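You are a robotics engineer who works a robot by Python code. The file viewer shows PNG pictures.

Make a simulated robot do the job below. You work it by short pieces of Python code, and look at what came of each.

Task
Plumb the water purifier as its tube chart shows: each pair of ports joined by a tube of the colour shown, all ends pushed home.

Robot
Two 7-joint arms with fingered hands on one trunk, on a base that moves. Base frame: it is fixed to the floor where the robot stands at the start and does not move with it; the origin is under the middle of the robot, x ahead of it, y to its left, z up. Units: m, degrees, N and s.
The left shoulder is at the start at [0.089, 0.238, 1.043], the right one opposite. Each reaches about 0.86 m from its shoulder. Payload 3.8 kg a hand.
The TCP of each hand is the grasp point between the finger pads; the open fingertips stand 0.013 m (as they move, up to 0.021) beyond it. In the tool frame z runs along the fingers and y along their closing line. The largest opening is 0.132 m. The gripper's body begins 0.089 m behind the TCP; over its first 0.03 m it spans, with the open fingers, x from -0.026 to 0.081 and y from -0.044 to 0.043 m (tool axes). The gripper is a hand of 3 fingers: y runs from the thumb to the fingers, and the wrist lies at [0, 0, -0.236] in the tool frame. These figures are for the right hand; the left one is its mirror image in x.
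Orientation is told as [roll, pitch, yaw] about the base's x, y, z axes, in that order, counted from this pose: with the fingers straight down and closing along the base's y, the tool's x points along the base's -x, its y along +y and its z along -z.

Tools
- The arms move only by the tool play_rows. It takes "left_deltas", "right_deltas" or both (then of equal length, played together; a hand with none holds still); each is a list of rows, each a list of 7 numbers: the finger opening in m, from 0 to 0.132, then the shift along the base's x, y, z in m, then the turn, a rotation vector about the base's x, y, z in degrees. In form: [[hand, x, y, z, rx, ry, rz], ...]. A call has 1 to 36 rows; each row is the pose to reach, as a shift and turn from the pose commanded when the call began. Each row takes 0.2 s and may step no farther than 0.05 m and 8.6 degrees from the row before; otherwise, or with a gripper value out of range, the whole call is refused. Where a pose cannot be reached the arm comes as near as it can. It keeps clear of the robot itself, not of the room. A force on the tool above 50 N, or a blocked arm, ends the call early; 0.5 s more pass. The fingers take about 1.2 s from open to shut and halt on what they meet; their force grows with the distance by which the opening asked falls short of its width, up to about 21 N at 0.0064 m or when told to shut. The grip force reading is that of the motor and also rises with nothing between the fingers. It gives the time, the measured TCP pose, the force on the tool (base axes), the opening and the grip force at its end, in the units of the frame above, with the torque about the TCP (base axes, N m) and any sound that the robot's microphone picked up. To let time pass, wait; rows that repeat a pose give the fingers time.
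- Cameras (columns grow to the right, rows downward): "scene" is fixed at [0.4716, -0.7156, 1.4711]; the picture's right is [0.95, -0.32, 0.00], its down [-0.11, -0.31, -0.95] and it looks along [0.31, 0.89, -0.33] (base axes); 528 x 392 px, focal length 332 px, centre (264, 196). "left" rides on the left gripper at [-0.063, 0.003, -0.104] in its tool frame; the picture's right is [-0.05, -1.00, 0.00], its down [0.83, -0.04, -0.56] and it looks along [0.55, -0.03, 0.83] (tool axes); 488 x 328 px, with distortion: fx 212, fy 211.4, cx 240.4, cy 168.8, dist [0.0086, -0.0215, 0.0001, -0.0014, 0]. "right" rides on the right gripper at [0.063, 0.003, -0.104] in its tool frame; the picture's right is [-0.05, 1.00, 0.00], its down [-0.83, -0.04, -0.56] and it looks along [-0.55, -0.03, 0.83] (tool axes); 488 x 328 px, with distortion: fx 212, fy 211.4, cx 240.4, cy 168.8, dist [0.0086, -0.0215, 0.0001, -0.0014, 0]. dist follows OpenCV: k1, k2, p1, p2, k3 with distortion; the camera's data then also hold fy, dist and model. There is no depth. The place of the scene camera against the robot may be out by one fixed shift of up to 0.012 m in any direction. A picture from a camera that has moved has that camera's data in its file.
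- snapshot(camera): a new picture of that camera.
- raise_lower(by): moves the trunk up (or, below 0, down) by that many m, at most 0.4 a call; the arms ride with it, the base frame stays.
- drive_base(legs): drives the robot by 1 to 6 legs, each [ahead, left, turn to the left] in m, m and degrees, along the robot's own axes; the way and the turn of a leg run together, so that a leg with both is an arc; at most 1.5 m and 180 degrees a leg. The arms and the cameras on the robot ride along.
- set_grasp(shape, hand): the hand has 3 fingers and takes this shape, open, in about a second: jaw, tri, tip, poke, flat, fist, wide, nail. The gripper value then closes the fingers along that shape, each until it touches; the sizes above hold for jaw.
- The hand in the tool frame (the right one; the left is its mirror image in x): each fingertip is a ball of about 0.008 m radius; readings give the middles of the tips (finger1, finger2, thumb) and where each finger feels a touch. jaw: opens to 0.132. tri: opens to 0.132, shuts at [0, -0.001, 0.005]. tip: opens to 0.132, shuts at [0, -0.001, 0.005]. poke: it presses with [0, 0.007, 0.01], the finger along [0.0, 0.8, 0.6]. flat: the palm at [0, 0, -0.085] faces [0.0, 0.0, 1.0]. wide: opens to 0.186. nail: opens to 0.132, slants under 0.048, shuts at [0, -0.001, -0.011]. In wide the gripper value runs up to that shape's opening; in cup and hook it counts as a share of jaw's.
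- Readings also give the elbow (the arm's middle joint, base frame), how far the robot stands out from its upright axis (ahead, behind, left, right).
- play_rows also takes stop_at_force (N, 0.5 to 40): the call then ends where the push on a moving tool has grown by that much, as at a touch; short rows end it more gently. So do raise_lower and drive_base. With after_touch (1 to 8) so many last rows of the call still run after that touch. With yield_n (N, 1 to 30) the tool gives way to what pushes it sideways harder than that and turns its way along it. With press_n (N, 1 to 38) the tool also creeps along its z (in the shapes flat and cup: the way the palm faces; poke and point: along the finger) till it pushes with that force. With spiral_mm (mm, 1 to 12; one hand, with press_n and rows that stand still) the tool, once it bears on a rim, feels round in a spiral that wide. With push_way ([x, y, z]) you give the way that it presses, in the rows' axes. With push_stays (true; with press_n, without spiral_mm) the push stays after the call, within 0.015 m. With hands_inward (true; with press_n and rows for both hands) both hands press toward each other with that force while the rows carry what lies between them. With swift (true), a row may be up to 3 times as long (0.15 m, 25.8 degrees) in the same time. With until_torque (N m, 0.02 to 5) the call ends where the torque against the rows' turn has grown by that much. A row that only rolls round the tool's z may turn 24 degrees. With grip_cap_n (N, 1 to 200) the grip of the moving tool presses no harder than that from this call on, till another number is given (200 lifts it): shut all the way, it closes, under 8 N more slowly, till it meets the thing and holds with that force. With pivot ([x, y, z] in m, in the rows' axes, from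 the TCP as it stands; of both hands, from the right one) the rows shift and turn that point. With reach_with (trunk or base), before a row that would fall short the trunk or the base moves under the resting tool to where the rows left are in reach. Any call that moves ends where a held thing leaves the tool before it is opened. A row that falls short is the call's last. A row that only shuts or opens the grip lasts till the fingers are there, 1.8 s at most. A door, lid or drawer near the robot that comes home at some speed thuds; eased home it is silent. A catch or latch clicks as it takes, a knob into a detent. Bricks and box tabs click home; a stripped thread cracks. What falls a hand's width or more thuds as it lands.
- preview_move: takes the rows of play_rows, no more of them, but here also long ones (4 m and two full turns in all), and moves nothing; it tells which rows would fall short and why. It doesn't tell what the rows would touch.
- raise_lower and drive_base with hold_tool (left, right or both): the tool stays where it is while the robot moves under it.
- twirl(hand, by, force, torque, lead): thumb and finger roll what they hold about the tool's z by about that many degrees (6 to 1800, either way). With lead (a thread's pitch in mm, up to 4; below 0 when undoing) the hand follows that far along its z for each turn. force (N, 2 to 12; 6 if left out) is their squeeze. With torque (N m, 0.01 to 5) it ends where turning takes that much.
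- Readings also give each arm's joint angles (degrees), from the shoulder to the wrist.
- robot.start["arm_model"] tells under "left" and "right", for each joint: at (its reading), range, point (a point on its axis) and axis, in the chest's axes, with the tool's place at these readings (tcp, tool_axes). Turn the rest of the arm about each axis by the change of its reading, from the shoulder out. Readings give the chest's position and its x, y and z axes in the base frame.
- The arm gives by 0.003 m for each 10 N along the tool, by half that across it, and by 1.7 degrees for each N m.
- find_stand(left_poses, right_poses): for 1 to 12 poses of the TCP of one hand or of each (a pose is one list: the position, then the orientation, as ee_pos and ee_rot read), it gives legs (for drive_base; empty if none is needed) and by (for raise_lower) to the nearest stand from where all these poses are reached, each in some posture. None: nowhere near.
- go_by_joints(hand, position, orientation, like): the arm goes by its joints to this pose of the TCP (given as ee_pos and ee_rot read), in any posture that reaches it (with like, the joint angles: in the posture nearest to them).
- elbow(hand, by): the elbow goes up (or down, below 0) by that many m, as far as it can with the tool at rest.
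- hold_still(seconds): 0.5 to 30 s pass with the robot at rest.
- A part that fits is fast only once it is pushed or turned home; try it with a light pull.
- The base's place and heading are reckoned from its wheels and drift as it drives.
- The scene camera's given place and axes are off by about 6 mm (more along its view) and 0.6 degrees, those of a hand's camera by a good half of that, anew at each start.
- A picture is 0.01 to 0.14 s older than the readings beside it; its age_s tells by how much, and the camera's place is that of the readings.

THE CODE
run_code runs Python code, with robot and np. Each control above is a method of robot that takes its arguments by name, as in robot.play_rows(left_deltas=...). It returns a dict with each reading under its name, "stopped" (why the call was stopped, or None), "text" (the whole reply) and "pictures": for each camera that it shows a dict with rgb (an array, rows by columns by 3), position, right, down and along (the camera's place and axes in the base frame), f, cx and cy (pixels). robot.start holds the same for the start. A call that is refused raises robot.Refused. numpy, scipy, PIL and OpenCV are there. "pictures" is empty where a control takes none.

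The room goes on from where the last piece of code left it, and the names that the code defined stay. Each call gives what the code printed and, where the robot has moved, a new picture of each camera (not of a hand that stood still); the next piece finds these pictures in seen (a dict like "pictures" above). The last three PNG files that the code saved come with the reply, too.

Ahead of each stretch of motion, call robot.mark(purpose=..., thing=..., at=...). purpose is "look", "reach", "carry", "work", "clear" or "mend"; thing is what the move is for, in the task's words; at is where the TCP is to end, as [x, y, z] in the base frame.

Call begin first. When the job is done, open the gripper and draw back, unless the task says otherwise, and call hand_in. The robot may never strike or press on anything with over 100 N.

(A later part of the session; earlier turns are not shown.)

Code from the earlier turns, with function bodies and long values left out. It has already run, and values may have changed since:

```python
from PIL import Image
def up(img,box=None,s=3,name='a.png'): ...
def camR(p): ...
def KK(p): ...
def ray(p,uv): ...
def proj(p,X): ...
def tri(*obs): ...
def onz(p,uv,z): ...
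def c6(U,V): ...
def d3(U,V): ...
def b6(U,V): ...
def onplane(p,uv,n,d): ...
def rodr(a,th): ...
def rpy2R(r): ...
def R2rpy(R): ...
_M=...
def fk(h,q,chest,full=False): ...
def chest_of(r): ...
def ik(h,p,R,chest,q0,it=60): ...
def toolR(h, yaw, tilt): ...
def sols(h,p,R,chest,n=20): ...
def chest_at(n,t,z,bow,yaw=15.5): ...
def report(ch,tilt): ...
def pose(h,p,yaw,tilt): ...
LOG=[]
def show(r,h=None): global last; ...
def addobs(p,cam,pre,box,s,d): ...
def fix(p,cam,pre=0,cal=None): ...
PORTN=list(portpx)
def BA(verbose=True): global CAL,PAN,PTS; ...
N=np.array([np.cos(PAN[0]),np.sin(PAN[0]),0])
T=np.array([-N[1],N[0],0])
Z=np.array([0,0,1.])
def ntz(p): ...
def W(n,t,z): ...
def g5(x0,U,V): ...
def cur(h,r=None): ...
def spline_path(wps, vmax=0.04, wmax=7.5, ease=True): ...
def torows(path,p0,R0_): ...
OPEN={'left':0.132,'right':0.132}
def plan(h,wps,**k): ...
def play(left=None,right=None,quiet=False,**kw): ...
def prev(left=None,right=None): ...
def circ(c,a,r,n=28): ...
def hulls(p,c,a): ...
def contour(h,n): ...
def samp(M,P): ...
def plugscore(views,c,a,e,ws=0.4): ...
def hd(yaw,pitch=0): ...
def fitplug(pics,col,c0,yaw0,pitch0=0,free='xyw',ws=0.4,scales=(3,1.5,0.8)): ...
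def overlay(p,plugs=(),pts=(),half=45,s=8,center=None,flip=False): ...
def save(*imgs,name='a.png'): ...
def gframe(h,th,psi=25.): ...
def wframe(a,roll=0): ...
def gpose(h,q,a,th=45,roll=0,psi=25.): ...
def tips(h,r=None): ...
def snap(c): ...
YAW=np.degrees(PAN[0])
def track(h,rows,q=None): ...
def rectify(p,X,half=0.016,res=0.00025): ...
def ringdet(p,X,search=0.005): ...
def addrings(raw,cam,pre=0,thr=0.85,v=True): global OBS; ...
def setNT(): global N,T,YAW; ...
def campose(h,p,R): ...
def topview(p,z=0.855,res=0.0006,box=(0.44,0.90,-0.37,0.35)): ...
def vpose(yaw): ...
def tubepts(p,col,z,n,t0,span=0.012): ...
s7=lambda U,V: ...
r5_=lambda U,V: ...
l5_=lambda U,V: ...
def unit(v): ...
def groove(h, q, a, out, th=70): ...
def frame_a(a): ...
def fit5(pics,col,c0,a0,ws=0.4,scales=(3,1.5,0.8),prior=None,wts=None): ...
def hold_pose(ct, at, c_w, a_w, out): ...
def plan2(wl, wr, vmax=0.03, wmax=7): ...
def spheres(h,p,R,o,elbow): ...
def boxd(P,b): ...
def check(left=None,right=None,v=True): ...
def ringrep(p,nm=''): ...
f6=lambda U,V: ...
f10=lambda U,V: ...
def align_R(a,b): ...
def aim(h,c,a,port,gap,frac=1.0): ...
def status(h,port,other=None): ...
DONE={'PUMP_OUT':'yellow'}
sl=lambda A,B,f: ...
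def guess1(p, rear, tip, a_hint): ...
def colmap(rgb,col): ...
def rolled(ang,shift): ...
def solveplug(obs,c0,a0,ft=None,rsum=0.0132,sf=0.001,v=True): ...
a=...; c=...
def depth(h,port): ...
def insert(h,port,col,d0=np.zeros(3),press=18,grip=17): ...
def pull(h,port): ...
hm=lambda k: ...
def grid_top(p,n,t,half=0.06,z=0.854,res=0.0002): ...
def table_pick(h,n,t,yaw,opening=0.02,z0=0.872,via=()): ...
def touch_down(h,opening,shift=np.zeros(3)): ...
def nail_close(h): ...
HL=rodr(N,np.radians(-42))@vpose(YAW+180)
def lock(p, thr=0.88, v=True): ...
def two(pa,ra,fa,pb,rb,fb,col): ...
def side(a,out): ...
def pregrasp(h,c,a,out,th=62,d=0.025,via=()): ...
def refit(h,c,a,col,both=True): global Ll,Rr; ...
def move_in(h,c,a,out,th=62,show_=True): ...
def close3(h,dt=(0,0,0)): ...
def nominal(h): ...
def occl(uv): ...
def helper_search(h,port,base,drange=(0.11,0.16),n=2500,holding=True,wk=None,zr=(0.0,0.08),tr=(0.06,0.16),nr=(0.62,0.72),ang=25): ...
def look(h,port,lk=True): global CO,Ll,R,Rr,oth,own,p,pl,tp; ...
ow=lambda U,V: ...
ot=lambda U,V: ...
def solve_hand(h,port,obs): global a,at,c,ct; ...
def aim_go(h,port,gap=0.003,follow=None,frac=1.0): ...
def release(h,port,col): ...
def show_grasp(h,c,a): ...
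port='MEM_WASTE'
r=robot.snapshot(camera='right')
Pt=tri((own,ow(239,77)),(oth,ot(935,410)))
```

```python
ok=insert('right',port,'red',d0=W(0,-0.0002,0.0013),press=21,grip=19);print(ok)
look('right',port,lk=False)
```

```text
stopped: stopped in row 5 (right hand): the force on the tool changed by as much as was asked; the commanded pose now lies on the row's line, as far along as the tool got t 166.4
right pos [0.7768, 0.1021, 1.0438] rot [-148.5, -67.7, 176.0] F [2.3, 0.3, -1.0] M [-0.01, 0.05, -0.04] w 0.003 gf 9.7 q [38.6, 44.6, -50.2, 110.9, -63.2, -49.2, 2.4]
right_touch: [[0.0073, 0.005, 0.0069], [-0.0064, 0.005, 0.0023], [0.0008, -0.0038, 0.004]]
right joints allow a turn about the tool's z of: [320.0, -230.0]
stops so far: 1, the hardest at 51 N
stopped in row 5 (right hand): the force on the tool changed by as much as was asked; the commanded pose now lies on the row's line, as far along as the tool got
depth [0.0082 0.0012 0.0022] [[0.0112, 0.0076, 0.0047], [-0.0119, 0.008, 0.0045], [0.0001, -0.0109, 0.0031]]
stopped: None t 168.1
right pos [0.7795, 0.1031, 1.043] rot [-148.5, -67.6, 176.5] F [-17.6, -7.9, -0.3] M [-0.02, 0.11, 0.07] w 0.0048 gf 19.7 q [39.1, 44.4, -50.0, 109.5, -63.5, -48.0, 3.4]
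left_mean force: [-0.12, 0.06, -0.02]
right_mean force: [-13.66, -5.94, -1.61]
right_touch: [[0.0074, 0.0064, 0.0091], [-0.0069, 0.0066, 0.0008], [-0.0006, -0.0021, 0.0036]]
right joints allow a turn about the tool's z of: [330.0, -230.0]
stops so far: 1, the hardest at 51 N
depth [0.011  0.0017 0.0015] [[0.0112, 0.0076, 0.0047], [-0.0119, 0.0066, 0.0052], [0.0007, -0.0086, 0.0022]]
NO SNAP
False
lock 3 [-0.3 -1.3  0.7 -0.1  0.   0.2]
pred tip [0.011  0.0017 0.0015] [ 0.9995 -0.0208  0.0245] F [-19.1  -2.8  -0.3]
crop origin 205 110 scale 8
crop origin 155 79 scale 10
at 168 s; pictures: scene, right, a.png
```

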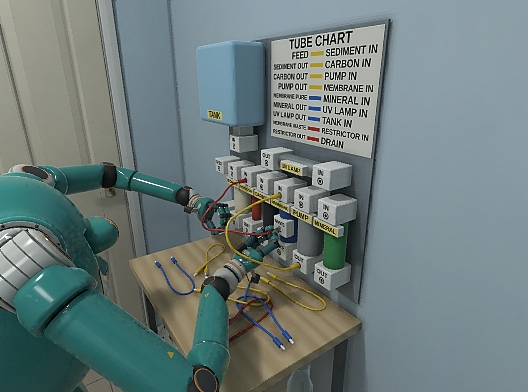

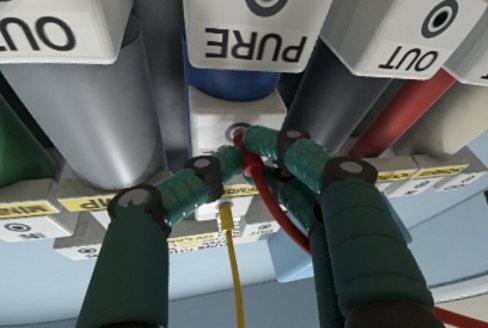

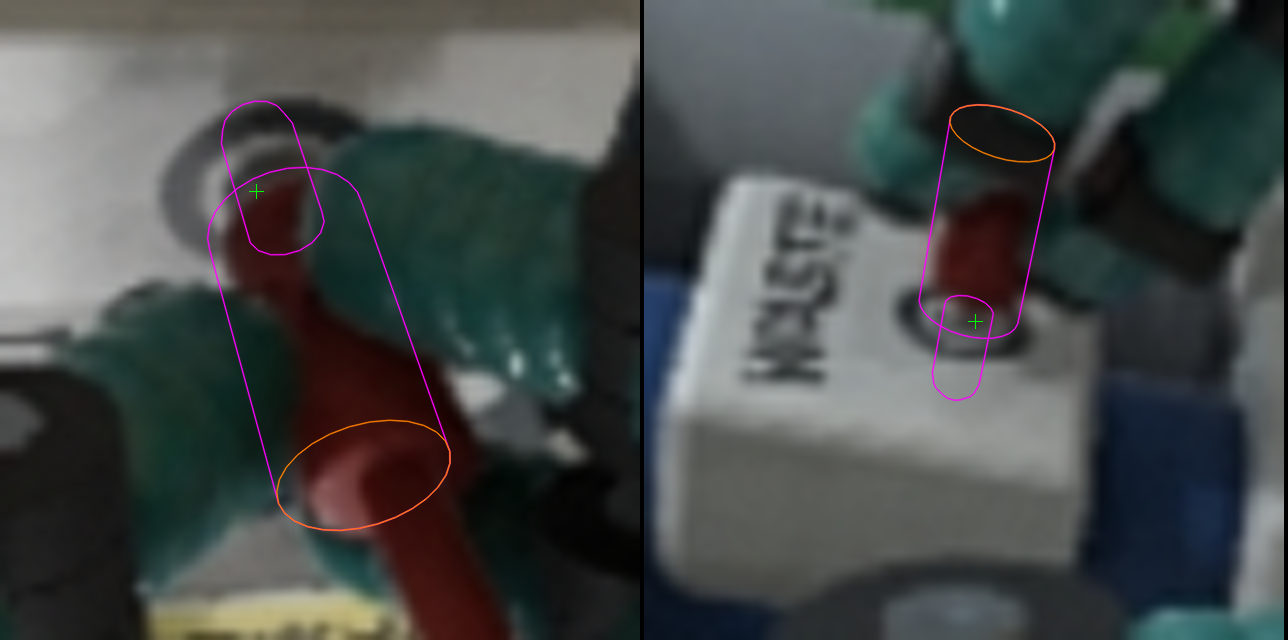

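```python
r=play(right=[[0,0,0,0,0,0,0]]*6,press_n=25,push_way=N.tolist(),grip_cap_n=21)
print(depth('right',port),r['right_fingertips'])
if 'snap' in r['text']: pull('right',port)
look('right',port,lk=False)
```

```text
stopped: None t 169.5
right pos [0.781, 0.103, 1.0428] rot [-148.8, -67.6, 176.8] F [-21.8, -11.1, -0.5] M [-0.01, 0.08, 0.03] w 0.0051 gf 21.1 q [39.2, 44.2, -49.9, 109.2, -63.6, -47.9, 3.6]
left_mean force: [-0.03, -0.33, -0.09]
right_mean force: [-20.72, -10.65, -0.6]
right_touch: [[0.0072, 0.0068, 0.0089], [-0.0071, 0.0072, 0.0011], [-0.0005, -0.0018, 0.0039]]
right joints allow a turn about the tool's z of: [330.0, -230.0]
stops so far: 1, the hardest at 51 N
[0.0125 0.0012 0.0013] [[0.0114, 0.0097, 0.0044], [-0.0114, 0.0052, 0.0038], [0.0006, -0.0068, 0.0008]]
lock 2 [-0.3 -0.8  0.4  0.8 -0.4  0. ]
pred tip [0.0125 0.0012 0.0013] [ 0.9995 -0.0205  0.0251] F [-24.   -4.7  -0.5]
crop origin 205 110 scale 8
crop origin 155 80 scale 10
at 170 s; pictures: scene, a.png
```

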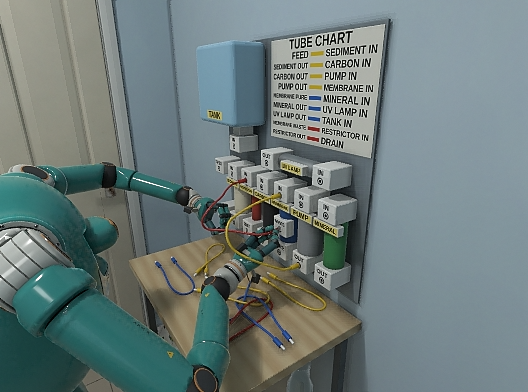

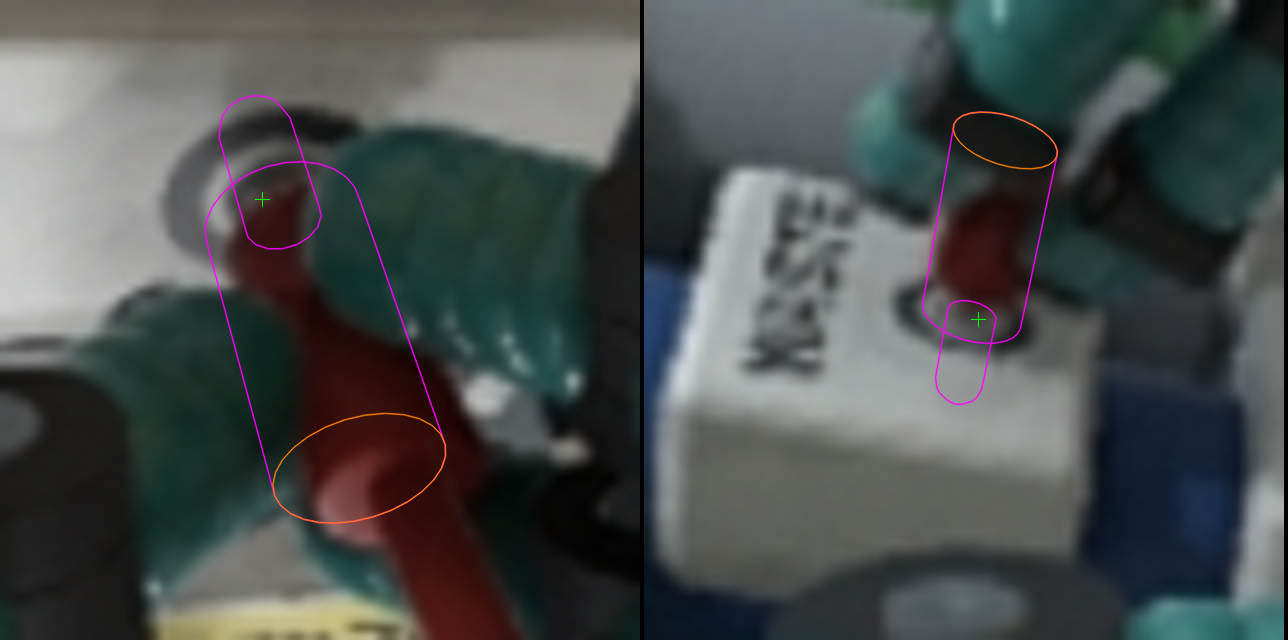

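```python
Pq=Pt[0]
for g_ in (0.0,0.0045):
    u=proj(own,[Pq,Pq-N*g_,Pq-N*(g_+0.026)]);print(g_,((u-[205,110])*8).round())
    u=proj(oth,[Pq,Pq-N*g_,Pq-N*(g_+0.026)]);print(g_,((u-CO+32)*10+[644,0]).round())
save(overlay(own,[(Pq-N*0.0175,N)],[Pq],half=40,s=8,center=(245,150)),overlay(oth,[(Pq-N*0.0175,N)],[Pq],half=32,s=10,center=CO))
print([ntz(t-Pq) for t in tips('right')])
```

```text
0.0 [[273. 204.]
 [273. 204.]
 [339. 456.]]
0.0 [[ 974.  323.]
 [ 974.  323.]
 [1002.  147.]]
0.0045 [[273. 204.]
 [283. 244.]
 [352. 506.]]
0.0045 [[ 974.  323.]
 [ 978.  294.]
 [1008.  114.]]
crop origin 205 110 scale 8
crop origin 155 80 scale 10
[array([-0.0173,  0.0059, -0.013 ]), array([-0.0253,  0.0042,  0.0088]), array([-0.0217, -0.0095, -0.0009])]
at 170 s; pictures: a.png
```

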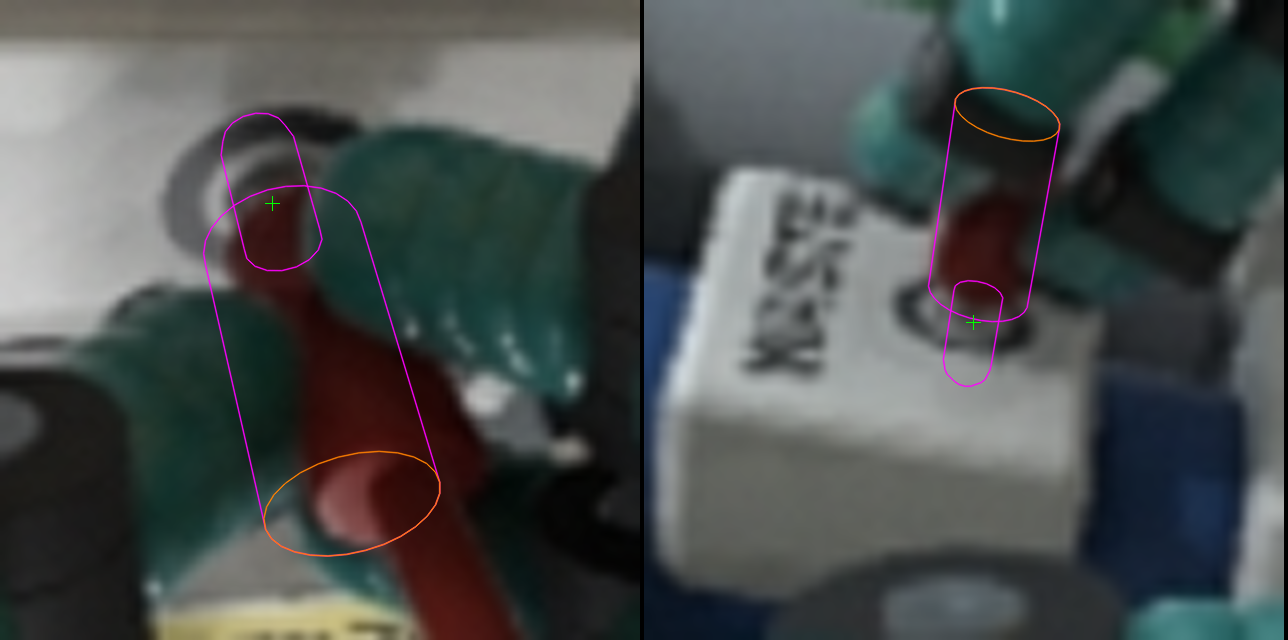

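```python
robot.mark(purpose='work',thing='red tube into MEMBRANE WASTE',at=(cur('right')[0]+W(0.004,-0.0035,0)).tolist())
rows=[[0,*W(0,-0.0035*min(1,(i+1)/3),0),0,0,0] for i in range(7)]
r=play(right=rows,press_n=22,push_way=N.tolist(),grip_cap_n=19)
print(depth('right',port),r['right_fingertips'])
if 'snap' in r['text']: pull('right',port)
look('right',port,lk=False)
```

```text
stopped: None t 171.1
right pos [0.7813, 0.102, 1.0428] rot [-148.5, -67.8, 176.6] F [-20.7, -6.5, -2.3] M [-0.08, 0.11, 0.07] w 0.0044 gf 19.5 q [39.0, 44.7, -49.7, 109.4, -63.4, -47.5, 3.8]
left_mean force: [-0.35, 0.06, 0.23]
right_mean force: [-21.03, -6.65, -2.22]
right_touch: [[0.007, 0.0078, 0.0096], [-0.007, 0.0081, 0.0011], [0.0005, -0.0012, 0.0034]]
right joints allow a turn about the tool's z of: [330.0, -230.0]
stops so far: 1, the hardest at 51 N
[0.0125 0.0003 0.0012] [[0.0114, 0.0097, 0.0044], [-0.0123, 0.0074, 0.0054], [0.0006, -0.0068, 0.0008]]
lock 4 [-0.3 -1.4  0.8 -0.3  0.2  0.4]
pred tip [0.0125 0.0003 0.0012] [ 0.9996 -0.0191  0.0212] F [-21.7  -0.6  -2.3]
crop origin 205 110 scale 8
crop origin 155 79 scale 10
at 171 s; pictures: scene, a.png
```

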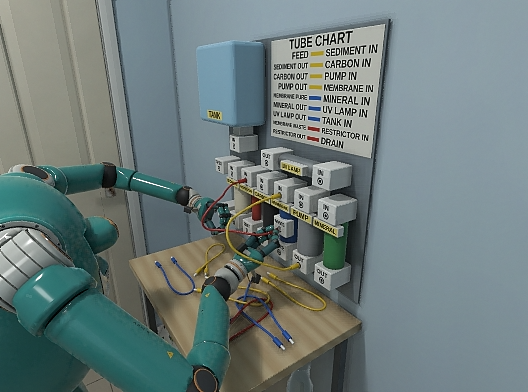

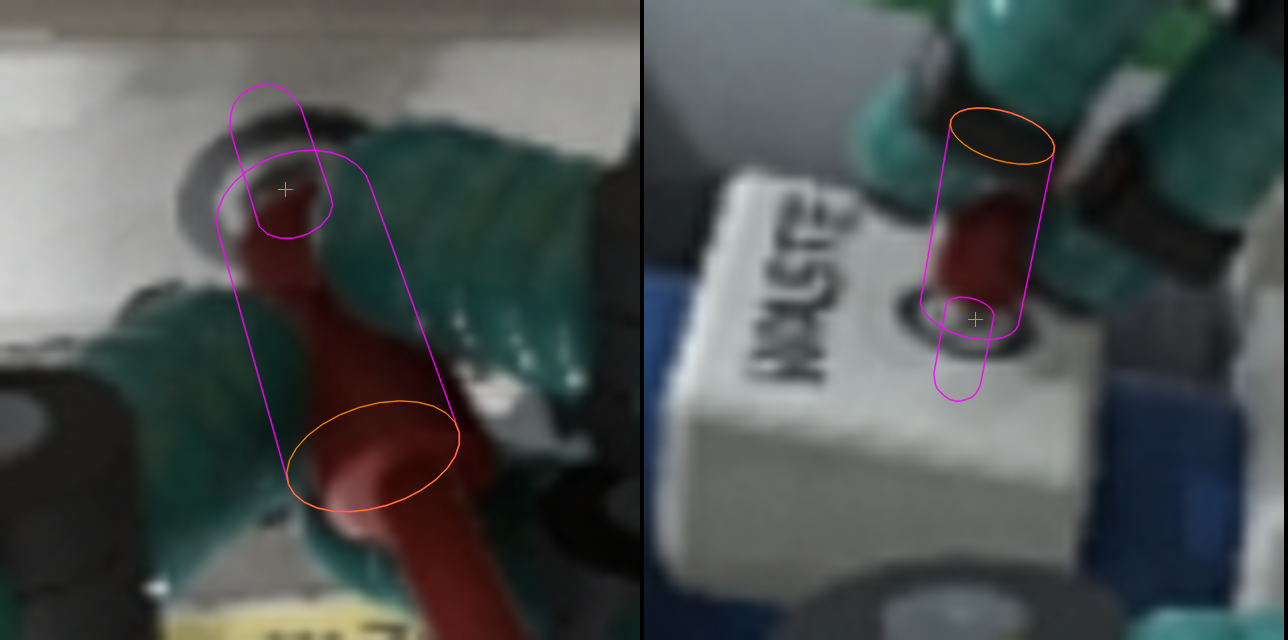

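```python
rows=[[0,*W(0,-0.0035*min(1,(i+1)/2),0),0,0,0] for i in range(7)]
r=play(right=rows,press_n=28,push_way=N.tolist(),grip_cap_n=20)
print(depth('right',port),r['right_fingertips'])
if 'snap' in r['text']: pull('right',port)
look('right',port,lk=False)
```

```text
stopped: None t 172.7
right pos [0.7829, 0.1006, 1.043] rot [-148.4, -67.8, 177.0] F [-27.1, -5.1, -1.8] M [-0.04, 0.16, 0.17] w 0.0035 gf 19.9 q [39.1, 45.0, -49.4, 109.0, -63.7, -46.6, 4.8]
left_mean force: [0.12, 0.1, 0.06]
right_mean force: [-25.6, -5.0, -0.79]
right_touch: [[0.0069, 0.0083, 0.0092], [-0.0078, 0.0086, -0.0005], [-0.0005, 0.0002, 0.0023]]
right joints allow a turn about the tool's z of: [330.0, -230.0]
stops so far: 1, the hardest at 51 N
[ 0.0136 -0.0012  0.0014] [[0.0117, 0.0097, 0.0066], [-0.0123, 0.0074, 0.0054], [-0.0009, -0.0049, 0.0003]]
lock 3 [-1.   0.5 -0.4 -0.5  0.2 -0.1]
pred tip [ 0.0136 -0.0012  0.0014] [ 0.9997 -0.0105  0.021 ] F [-27.5   2.5  -1.8]
crop origin 205 110 scale 8
crop origin 155 80 scale 10
at 173 s; pictures: scene, a.png
```

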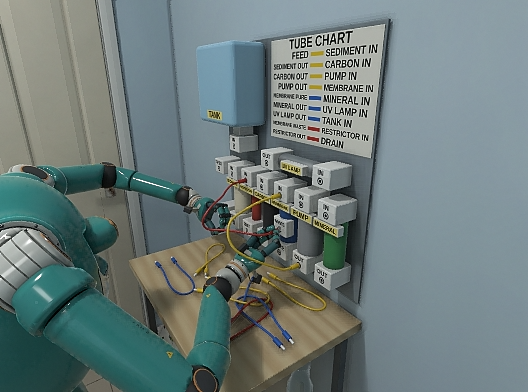

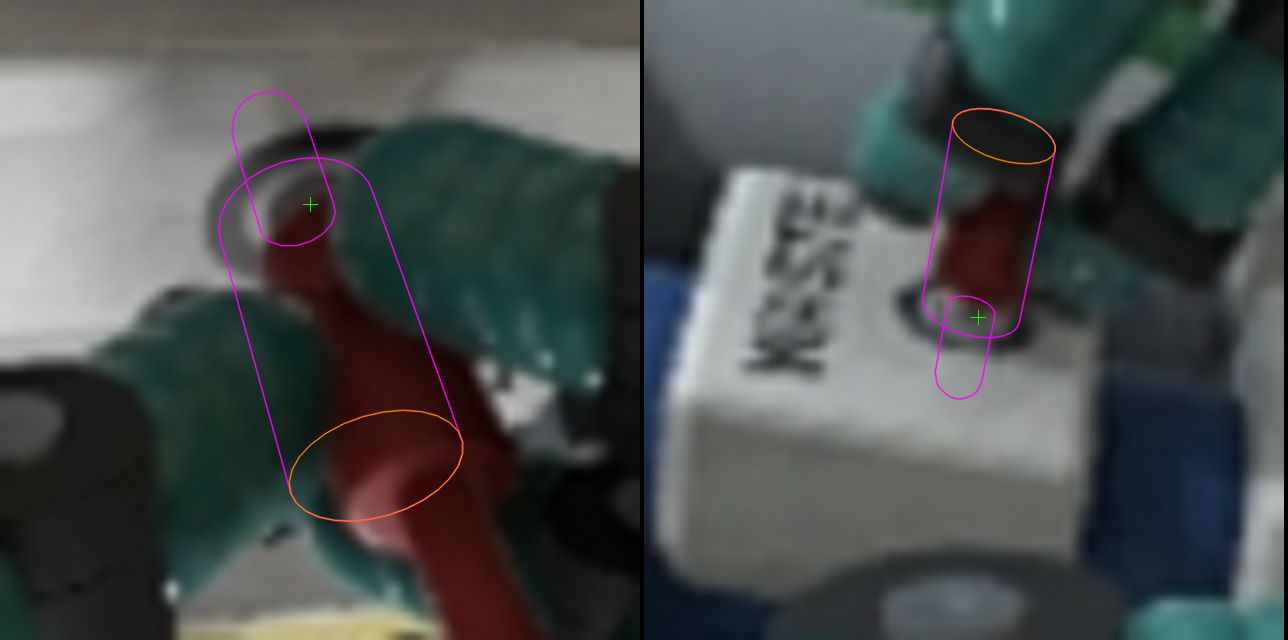

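```python
robot.mark(purpose='mend',thing='red tube at MEMBRANE WASTE',at=(cur('right')[0]-N*0.003).tolist())
r=play(right=[[0,0,0,0,0,0,0]]*5,press_n=1.5,push_way=N.tolist(),grip_cap_n=12)
print(depth('right',port),r['right_fingertips'])
look('right',port,lk=False)
```

```text
stopped: None t 173.9
right pos [0.7821, 0.0994, 1.0436] rot [-148.4, -67.7, 176.4] F [-4.9, 2.2, -1.3] M [-0.01, 0.09, 0.05] w 0.0031 gf 12.1 q [38.6, 45.0, -49.3, 110.0, -63.4, -47.5, 3.5]
left_mean force: [-0.05, 0.16, 0.37]
right_mean force: [-11.34, 0.41, -0.39]
right_touch: [[0.0071, 0.008, 0.0078], [-0.0074, 0.0089, 0.0012], [0.0, 0.0, 0.0027]]
right joints allow a turn about the tool's z of: [330.0, -230.0]
stops so far: 1, the hardest at 51 N
[ 0.0125 -0.0025  0.002 ] [[0.0121, 0.0101, 0.0059], [-0.0122, 0.0092, 0.0054], [0.0002, -0.0065, 0.0006]]
lock 4 [-0.2 -1.   0.4 -0.4  0.3  0.3]
pred tip [ 0.0125 -0.0025  0.002 ] [ 0.9995 -0.021   0.0226] F [-4.1  3.5 -1.3]
crop origin 205 110 scale 8
crop origin 154 76 scale 10
at 174 s; pictures: scene, a.png
```

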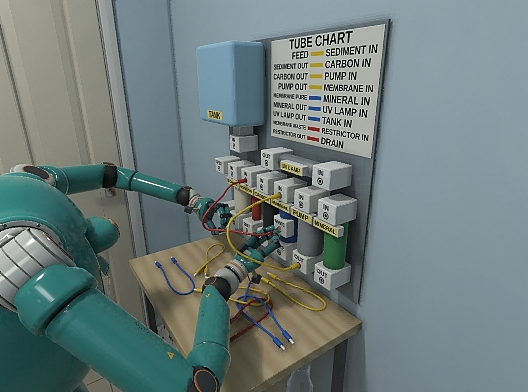

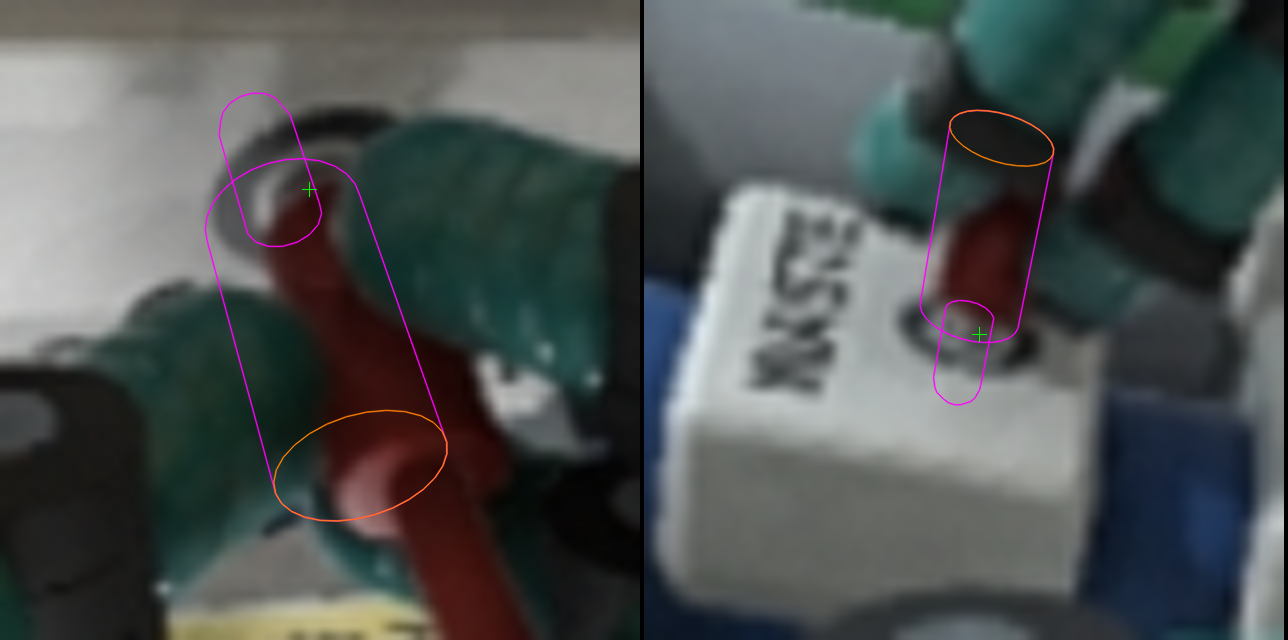

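```python
for i,r in enumerate(LOG):
    F=np.array(r['right_contact_force']);p_,R_r=cur('right',r)
    k=min(PORTN,key=lambda k:np.linalg.norm(PTS[k]-p_))
    if np.linalg.norm(PTS[k]-p_)<0.04 and (np.linalg.norm(F)>3 or 'snap' in r['text']):
        P_=PTS[k]+N*0.004 if k!='MEM_WASTE' else Pq+N*0.004
        M=np.array(r['right_moment'])+np.cross(p_-P_,F)
        print(i,k,r['clock'],'tcp',ntz(p_-PTS[k]),'F',ntz(F).round(1),'Mport',ntz(M).round(3),'gf',r['right_finger_force'],[l for l in r['text'].split('\n') if 'heard' in l])
```

```text
27 PUMP_OUT 60.4 tcp [-0.0211 -0.0001  0.0049] F [-11.2  -1.1   2.6] Mport [ 0.032  0.033 -0.034] gf 14.2 []
28 PUMP_OUT 62.3 tcp [-0.013   0.0026  0.005 ] F [-15.7  -0.    2.9] Mport [-0.024 -0.031  0.011] gf 17.6 ['heard: snap']
29 PUMP_OUT 63.5 tcp [-0.014   0.0018  0.0055] F [5.6 3.  1.5] Mport [ 0.     0.033 -0.034] gf 12.1 []
43 MEM_IN 108.1 tcp [-0.0131 -0.0046 -0.0031] F [-12.3  -2.6  -2.1] Mport [-0.03   0.001  0.009] gf 17.3 ['heard: snap']
44 MEM_IN 109.4 tcp [-0.0143 -0.0059 -0.0047] F [ 5.4 -2.5 -1.3] Mport [-0.003 -0.008  0.017] gf 11.7 []
45 MEM_IN 110.3 tcp [-0.0189 -0.011  -0.0079] F [ 5.4 -5.3 -4.9] Mport [ 0.003 -0.152  0.13 ] gf 0.1 []
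58 RES_IN 145.9 tcp [-0.0189  0.0046  0.0094] F [-14.5   3.3   3.4] Mport [-0.016 -0.026 -0.059] gf 17.1 []
59 RES_IN 147.3 tcp [-0.0122  0.0057  0.0096] F [-19.6   3.1   3.3] Mport [ 0.032 -0.094 -0.038] gf 20.0 ['heard: snap']
60 RES_IN 148.5 tcp [-0.0148  0.0033  0.0103] F [6.1 7.6 2.4] Mport [ 0.001 -0.006 -0.164] gf 12.0 []
68 MEM_WASTE 168.1 tcp [-0.0251 -0.0017 -0.0012] F [-19.1  -2.8  -0.3] Mport [0.007 0.136 0.102] gf 19.7 []
69 MEM_WASTE 169.5 tcp [-0.0237 -0.0022 -0.0014] F [-24.   -4.7  -0.5] Mport [0.005 0.112 0.087] gf 21.1 []
70 MEM_WASTE 171.1 tcp [-0.0237 -0.0032 -0.0014] F [-21.7  -0.6  -2.3] Mport [-0.039  0.106 -0.003] gf 19.5 []
71 MEM_WASTE 172.7 tcp [-0.0225 -0.005  -0.0012] F [-27.5   2.5  -1.8] Mport [ 0.02   0.165 -0.059] gf 19.9 []
72 MEM_WASTE 173.9 tcp [-0.0236 -0.0059 -0.0006] F [-4.1  3.5 -1.3] Mport [ 0.028  0.058 -0.074] gf 12.1 []
at 174 s; pictures: none, as the robot has not moved
```

```python
def mport(h,port,r=None):
    r=r or last;F=np.array(r[h+'_contact_force']);M=np.array(r[h+'_moment'])+np.cross(cur(h,r)[0]-PTS[port]-N*0.004,F)
    print('F',ntz(F).round(1),'Mport',ntz(M).round(3));return ntz(F),ntz(M)
robot.mark(purpose='work',thing='red tube into MEMBRANE WASTE',at=(cur('right')[0]+N*0.006).tolist())
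rows=[[0,*(W(0,0.002,0.002)*min(1,(i+1)/2)),*(T*8*min(1,(i+1)/6))] for i in range(9)]
r=play(right=rows,press_n=20,push_way=N.tolist(),grip_cap_n=16,pivot=(N*0.003).tolist())
print(depth('right',port),r['right_fingertips']);mport('right',port)
if 'snap' in r['text']: pull('right',port)
look('right',port,lk=False)
```

```text
stopped: None t 175.9
right pos [0.7905, 0.1015, 1.0461] rot [-138.3, -75.2, 166.6] F [-19.1, -6.1, -2.2] M [-0.03, 0.05, 0.15] w 0.0038 gf 15.9 q [41.9, 47.3, -49.1, 113.8, -45.6, -48.8, -6.1]
left_mean force: [0.11, 0.16, -0.24]
right_mean force: [-16.41, -4.75, -1.41]
right_touch: [[0.0072, 0.007, 0.008], [-0.0068, 0.009, -0.0001], [-0.0002, -0.0002, 0.0025]]
right joints allow a turn about the tool's z of: [240.0, -230.0]
heard: snap
stops so far: 1, the hardest at 51 N
[ 0.0212 -0.0029 -0.0006] [[0.0124, 0.01, 0.0055], [-0.0123, 0.0066, 0.0051], [0.0002, -0.0065, 0.0006]]
F [-20.   -0.6  -2.2] Mport [-0.    -0.024  0.038]
stopped: None t 177.2
right pos [0.7862, 0.1013, 1.0457] rot [-138.2, -75.3, 166.0] F [3.3, 3.9, -1.8] M [-0.04, 0.01, -0.02] w 0.0012 gf 12.3 q [41.3, 47.3, -48.9, 115.1, -45.6, -50.0, -7.0]
left_mean force: [-0.03, 0.31, 0.07]
right_mean force: [-0.39, 1.85, -1.07]
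right_touch: [[0.0065, 0.0078, 0.0083], [-0.0071, 0.0079, 0.0014], [-0.0007, 0.0, 0.0027]]
right joints allow a turn about the tool's z of: [240.0, -230.0]
stops so far: 1, the hardest at 51 N
pulled: depth [ 0.017  -0.0023 -0.0011] F [ 4.2  2.9 -1.8]
lock 4 [-0.1 -0.1  0.5 -1.   0.3  0.1]
pred tip [ 0.017  -0.0023 -0.0011] [ 0.9921 -0.033  -0.1208] F [ 4.2  2.9 -1.8]
crop origin 205 110 scale 8
crop origin 154 79 scale 10
at 177 s; pictures: scene, right, a.png
```

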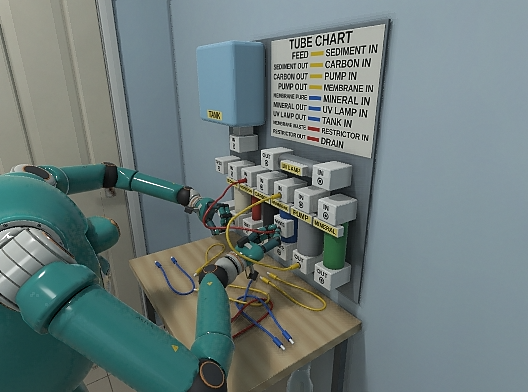

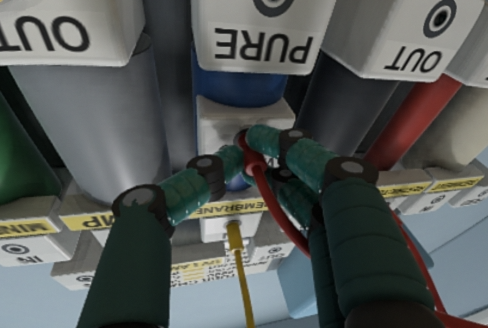

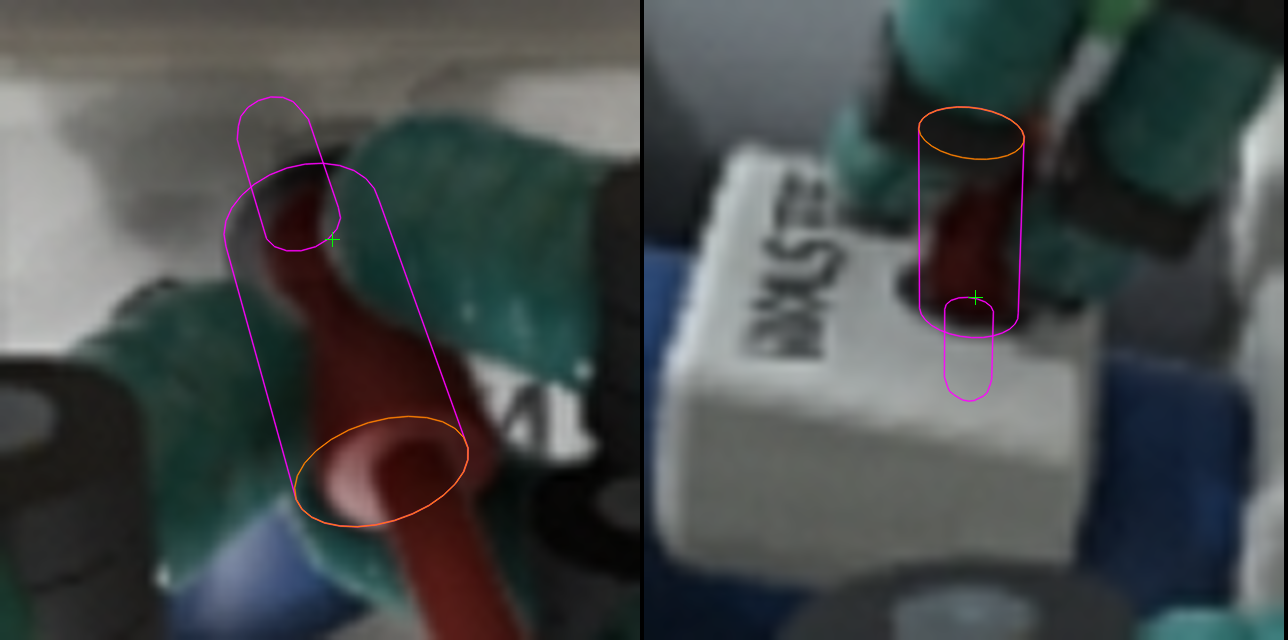

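```python
ch=chest_of(last);print(_M['left']['rg'].T, _M['right']['rg'].T)
def tryik(h,p,R,q0=None,name=''):
    q0=np.array(last[h+'_joint angles']) if q0 is None else q0
    q,ok=ik(h,p,R,ch,q0,it=150);mg=np.minimum(q-_M[h]['rg'][:,0],_M[h]['rg'][:,1]-q)
    pts=fk(h,q,ch,True)[2];print(name,h,ok,q.round(),'margin',mg.min().round(),'elbow',ntz(pts[3]).round(2),'wrist dist',np.linalg.norm(p-R[:,2]*0.236-pts[1]).round(3));return q
HR=rodr(N,np.radians(42))@vpose(YAW)
print('HR',[ntz(HR[:,i]).round(2) for i in range(3)],'HL',[ntz(HL[:,i]).round(2) for i in range(3)])
ctl,atl=nominal('left')
for tt in (-0.28,-0.33,-0.38):
    tryik('left',*groove('left',W(0.58,tt,0.99),-Z,unit(T-0.3*N),62),name='grasp %.2f'%tt)
for k,o_ in [('MIN_IN',T),('MIN_IN',unit(T+Z)),('MEM_PURE',T),('CAR_OUT',T),('PUMP_IN',unit(T+Z)),('PUMP_IN',Z),('RES_OUT',T),('DRAIN',T),('SED_OUT',unit(T+Z)),('CAR_IN',Z),('UV_IN',T),('MIN_OUT',unit(T+Z)),('MIN_OUT',Z)]:
    tryik('left',*hold_pose(ctl,atl,PTS[k]-N*0.01,N,('left',o_)),name=k+str(ntz(o_).round(1)))
for p_ in [W(0.55,-0.33,1.19),W(0.66,-0.42,1.2),W(0.62,-0.38,1.18)]:
    tryik('right',p_,HR,q0=np.array([104.8,82.4,-73.2,102.9,-43.7,64.6,128.6])*[1,1,1,1,-1,-1,-1],name='hold')
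S=snap('scene');Ll=snap('left');Rr=snap('right')
Image.fromarray(topview(Ll,0.854,0.0007)).save('t.png');up(S['rgb'],(130,160,380,380),5,'s.png');
```

```text
[[ -66.  -23. -147.    2. -164. -115. -172.]
 [ 170.  147.  147.  144.  164.  115.  172.]] [[ -66.  -23. -147.    2. -164. -115. -172.]
 [ 170.  147.  147.  144.  164.  115.  172.]]
HR [array([-1.,  0.,  0.]), array([0.  , 0.74, 0.67]), array([-0.  ,  0.67, -0.74])] HL [array([ 1., -0.,  0.]), array([-0.  , -0.74,  0.67]), array([ 0.  , -0.67, -0.74])]
grasp -0.28 left True [ 133.    4. -107.   75.  -55.   33.  102.] margin 27.0 elbow [0.48 0.09 1.33] wrist dist 0.527
grasp -0.33 left True [ 131.   -5. -104.   60.  -50.   40.   97.] margin 18.0 elbow [0.47 0.05 1.3 ] wrist dist 0.568
grasp -0.38 left True [ 128.  -19. -102.   35.  -47.   50.   88.] margin 4.0 elbow [0.44 0.   1.25] wrist dist 0.609
MIN_IN[-0.  1.  0.] left False [ 62. -23. -11.  73.   0. -31. 172.] margin 0.0 elbow [0.43 0.08 1.  ] wrist dist 0.572
MIN_IN[-0.   0.7  0.7] left False [ 82. -23. -21.  64. -21. -65. 172.] margin 0.0 elbow [0.46 0.05 1.08] wrist dist 0.59
MEM_PURE[-0.  1.  0.] left False [ 26. -23. -14.  89. -11. -19. 172.] margin 0.0 elbow [0.31 0.11 0.9 ] wrist dist 0.491
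CAR_OUT[-0.  1.  0.] left True [ 20. -23.  -7.  99.   6. -24. 154.] margin 0.0 elbow [0.28 0.12 0.89] wrist dist 0.447
PUMP_IN[-0.   0.7  0.7] left True [ 70. -23. -22.  78. -30. -71. 172.] margin 0.0 elbow [0.44 0.06 1.03] wrist dist 0.52
PUMP_IN[0. 0. 1.] left True [ 86. -23. -25.  60. -29. -85. 143.] margin 0.0 elbow [0.46 0.04 1.1 ] wrist dist 0.567
RES_OUT[-0.  1.  0.] left True [ 37.  34. -45. 108. 147.  40.  74.] margin 17.0 elbow [0.39 0.4  0.94] wrist dist 0.412
DRAIN[-0.  1.  0.] left True [ 29.  63. -40. 109. 131.  24. 110.] margin 33.0 elbow [0.33 0.52 1.03] wrist dist 0.408
SED_OUT[-0.   0.7  0.7] left True [ 23.  -7.   5. 116.  11. -55. 120.] margin 16.0 elbow [0.31 0.21 0.87] wrist dist 0.378
CAR_IN[0. 0. 1.] left True [ 69.   1. -29. 102. -17. -98. 131.] margin 17.0 elbow [0.5  0.18 1.02] wrist dist 0.438
UV_IN[-0.  1.  0.] left False [ 70. -23.  -5.  78.  -2. -43. 172.] margin 0.0 elbow [0.45 0.07 1.03] wrist dist 0.552
MIN_OUT[-0.   0.7  0.7] left False [ 57. -23. -28.  64. -28. -47. 172.] margin 0.0 elbow [0.41 0.08 0.98] wrist dist 0.612
MIN_OUT[0. 0. 1.] left False [ 87. -23. -58.  37. -10. -68. 172.] margin 0.0 elbow [0.45 0.03 1.09] wrist dist 0.654
hold right True [ 90. 110. -66.  98. 150. -90. -72.] margin 14.0 elbow [ 0.26 -0.53  1.29] wrist dist 0.45
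hold right True [  95.   85.  -66.   50.  137. -112.  -86.] margin 3.0 elbow [ 0.39 -0.49  1.28] wrist dist 0.586
hold right True [ 89.  97. -65.  75. 145. -99. -79.] margin 16.0 elbow [ 0.33 -0.52  1.28] wrist dist 0.527
at 177 s; pictures: t.png, s.png
```

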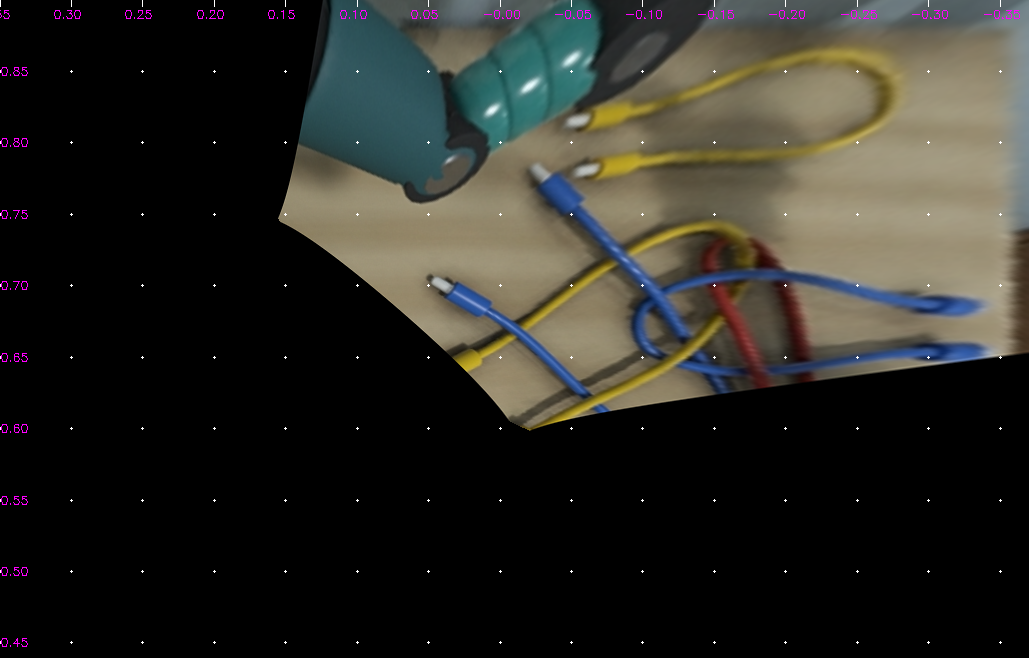

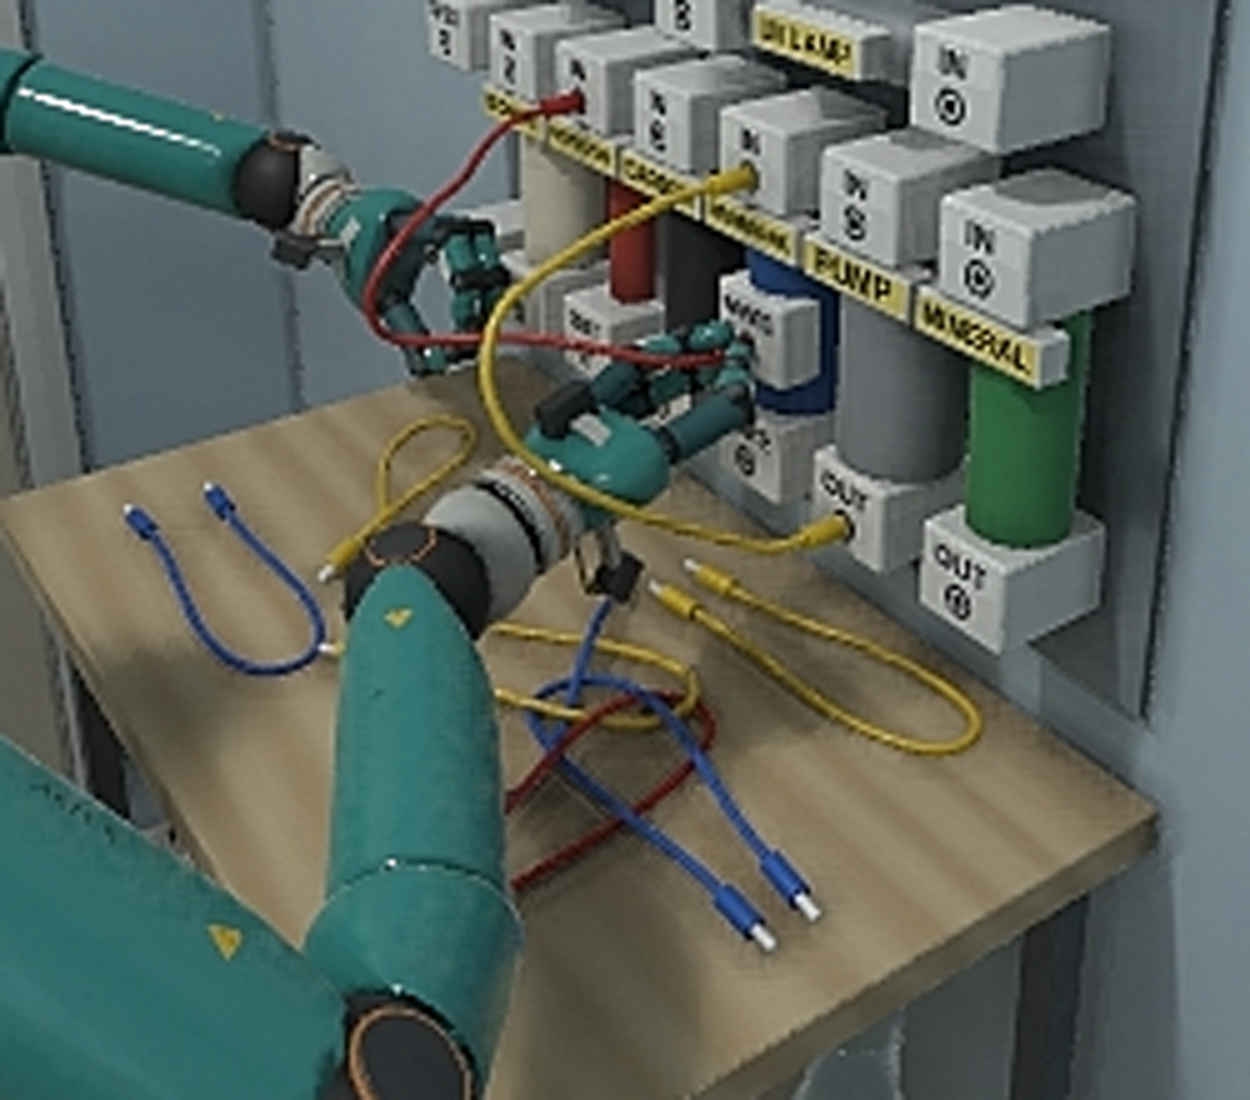

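```python
def release_rows(h,port):
    p,R=cur(h);yy=R.T@(PTS[port]-N*0.013-p);d=R[:,1]*yy[1]*0.8+R[:,0]*yy[0]*0.5;print('sleeve in tool',yy)
    return d,[[0.02,*(d*0.5),0,0,0],[0.034,*(d-N*0.001),0,0,0]]
def leave(h,port,wps,other=None,vmax=0.035,wmax=8):
    # open, then follow wps (world poses); other = same number of waypoints for the other hand
    d,r0=release_rows(h,port);p,R=cur(h);o='left' if h=='right' else 'right';keep=OPEN[h];OPEN[h]=0.034
    w1=[(p+d-N*0.025,R,0.034)]+list(wps)
    if other is None: rows={h:r0+plan(h,w1,vmax=vmax,wmax=wmax)}
    else:
        po,Ro=cur(o);w={h:w1,o:list(other)};L_,R_=plan2(w['left'],w['right'],vmax=vmax,wmax=wmax);rows={'left':L_,'right':R_}
        rows[h]=r0+rows[h];rows[o]=[[OPEN[o],0,0,0,0,0,0]]*2+rows[o]
    OPEN[h]=keep;return rows
p0,R0r=cur('right');pL,RL=cur('left')
Rv=vpose(YAW+95);Rg=groove('left',W(0.53,0.14,1.0),-Z,unit(T-0.3*N),62)[1]
wr=[(W(0.72,-0.112,1.02),R0r,0.034),(W(0.62,-0.11,0.975),sl(R0r,Rv,0.35),0.04),(W(0.54,-0.11,0.925),Rv,0.06)]
wl=[(pL+W(-0.01,0.015,0),RL,0.0),(W(0.69,0.11,1.005),RL,0.01),(W(0.60,0.14,0.99),sl(RL,Rg,0.4),0.03),(W(0.52,0.13,0.99),Rg,0.06)]
rows=leave('right',port,wr,wl);check(**rows);r=prev(**rows)
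```

```text
sleeve in tool [0.0022 0.0042 0.0068]
left end q [ 94.  83. -82. 142. -89.  49.  97.] ok True min|j6| 35.0 {} {}
right end q [  59.   42.  -41.  126.   74. -115. -102.] ok False min|j6| 50.0 {'low': (0.015, 'kn', 1)} {'low': (0.003, 'tip', 1)}
rows 21 hand-hand (0.111, 'tip', 'kn', 1) TCP dist max/end 0.25 0.249
21 rows: right hand would fall short: row 11, 12, 13, 14, 15 (row 11: joint 4 at its end (1 is at the shoulder); short by 0.014 m and 7.0 degrees; another posture of the arm reaches the last pose; with reach_with the robot looks for a place from which the rows are in reach)
left fingertips at the last pose, as now bent (base frame): [[0.453, 0.278, 0.995], [0.465, 0.26, 1.005], [0.466, 0.275, 1.001]]
right fingertips at the last pose, as now bent (base frame): [[0.543, 0.025, 0.919], [0.538, 0.048, 0.92], [0.555, 0.042, 0.923]]
at 177 s; pictures: scene
```

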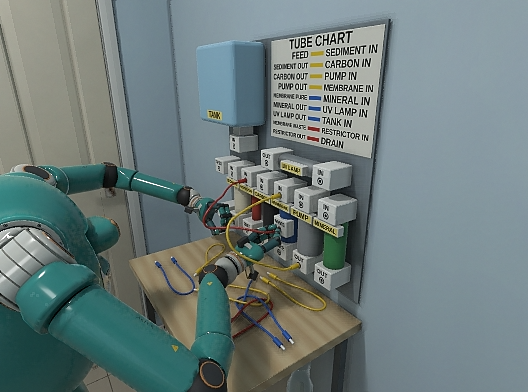

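```python
wr=[(W(0.735,-0.105,1.01),sl(R0r,Rv,0.08),0.034),(W(0.655,-0.07,0.935),sl(R0r,Rv,0.42),0.04),(W(0.555,-0.10,0.92),Rv,0.06)]
wl=[(pL+W(-0.01,0.015,0),RL,0.0),(W(0.69,0.11,1.005),RL,0.01),(W(0.62,0.13,0.99),sl(RL,Rg,0.4),0.03),(W(0.54,0.11,0.99),Rg,0.06)]
rows=leave('right',port,wr,wl);check(**rows);r=prev(**rows)
```

```text
sleeve in tool [0.0022 0.0042 0.0068]
left end q [ 99.  78. -86. 138. -89.  48.  99.] ok True min|j6| 35.0 {} {}
right end q [ 99.  56. -90. 123.  91. -73. -98.] ok True min|j6| 50.0 {'low': (0.015, 'kn', 1)} {'low': (0.003, 'tip', 1)}
rows 19 hand-hand (0.111, 'tip', 'kn', 1) TCP dist max/end 0.222 0.222
19 rows: every row is in reach
left fingertips at the last pose, as now bent (base frame): [[0.478, 0.265, 0.995], [0.49, 0.246, 1.005], [0.491, 0.261, 1.001]]
right fingertips at the last pose, as now bent (base frame): [[0.555, 0.038, 0.914], [0.55, 0.062, 0.915], [0.567, 0.056, 0.918]]
at 177 s; pictures: scene
```

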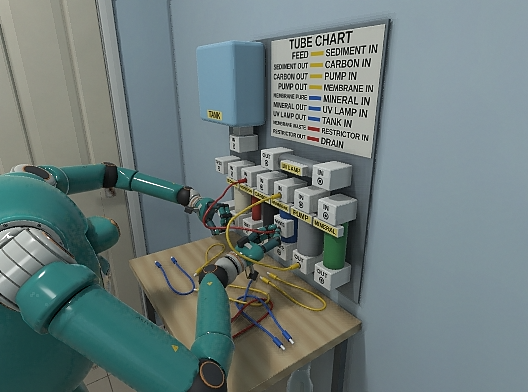

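```python
DONE[port]='red'
robot.mark(purpose='clear',thing='red tube at MEMBRANE WASTE',at=wr[-1][0].tolist())
r=play(**rows)
if not r['stopped']:
    THING='blue tube';robot.mark(purpose='reach',thing=THING,at=W(0.567,-0.125,0.847).tolist())
    r=robot.set_grasp(shape='nail',hand='right');show(r,'right');OPEN['right']=r['right_gripper_width']
    r=robot.set_grasp(shape='tip',hand='left');show(r,'left');OPEN['left']=r['left_gripper_width']
    print(OPEN)
Rr=snap('right');Ll=snap('left');S=snap('scene')
save(topview(Rr,0.854,0.0007),name='t.png');save(grid_top(Rr,0.58,-0.12),grid_top(Ll,0.58,-0.12));up(S['rgb'],(130,160,380,380),4,'s.png');
```

```text
stopped: None t 181.5
left pos [0.4899, 0.2533, 0.9891] rot [-0.4, 27.9, 121.9] F [0.6, -0.2, -0.4] M [-0.03, 0.02, 0.03] w 0.0598 gf 0.1 q [96.3, 77.5, -84.3, 138.0, -89.3, 49.0, 98.5]
right pos [0.5594, 0.0534, 0.9204] rot [-0.2, -0.3, 111.2] F [-0.5, -0.4, -0.3] M [0.0, -0.01, 0.02] w 0.0596 gf 0.1 q [97.6, 56.7, -89.2, 123.9, 90.4, -73.3, -98.5]
left joints allow a turn about the tool's z of: [270.0, -70.0]
right joints allow a turn about the tool's z of: [270.0, -70.0]
stops so far: 1, the hardest at 51 N
stopped: None t 182.4
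right pos [0.5595, 0.0532, 0.9206] rot [0.2, 0.0, 111.2] F [-0.3, -0.1, -0.2] M [0.0, 0.0, 0.03] w 0.1279 gf 0.1 q [97.7, 56.5, -89.2, 123.6, 90.8, -73.7, -98.6]
stopped: None t 183.3
left pos [0.4899, 0.2533, 0.9891] rot [-0.3, 27.9, 122.2] F [0.2, -0.3, -0.2] M [-0.02, 0.0, 0.02] w 0.1268 gf 0.1 q [96.3, 77.5, -84.3, 138.0, -89.2, 49.0, 98.4]
{'left': 0.1268, 'right': 0.1279}
at 183 s; pictures: scene, right, left, t.png, a.png, s.png
```

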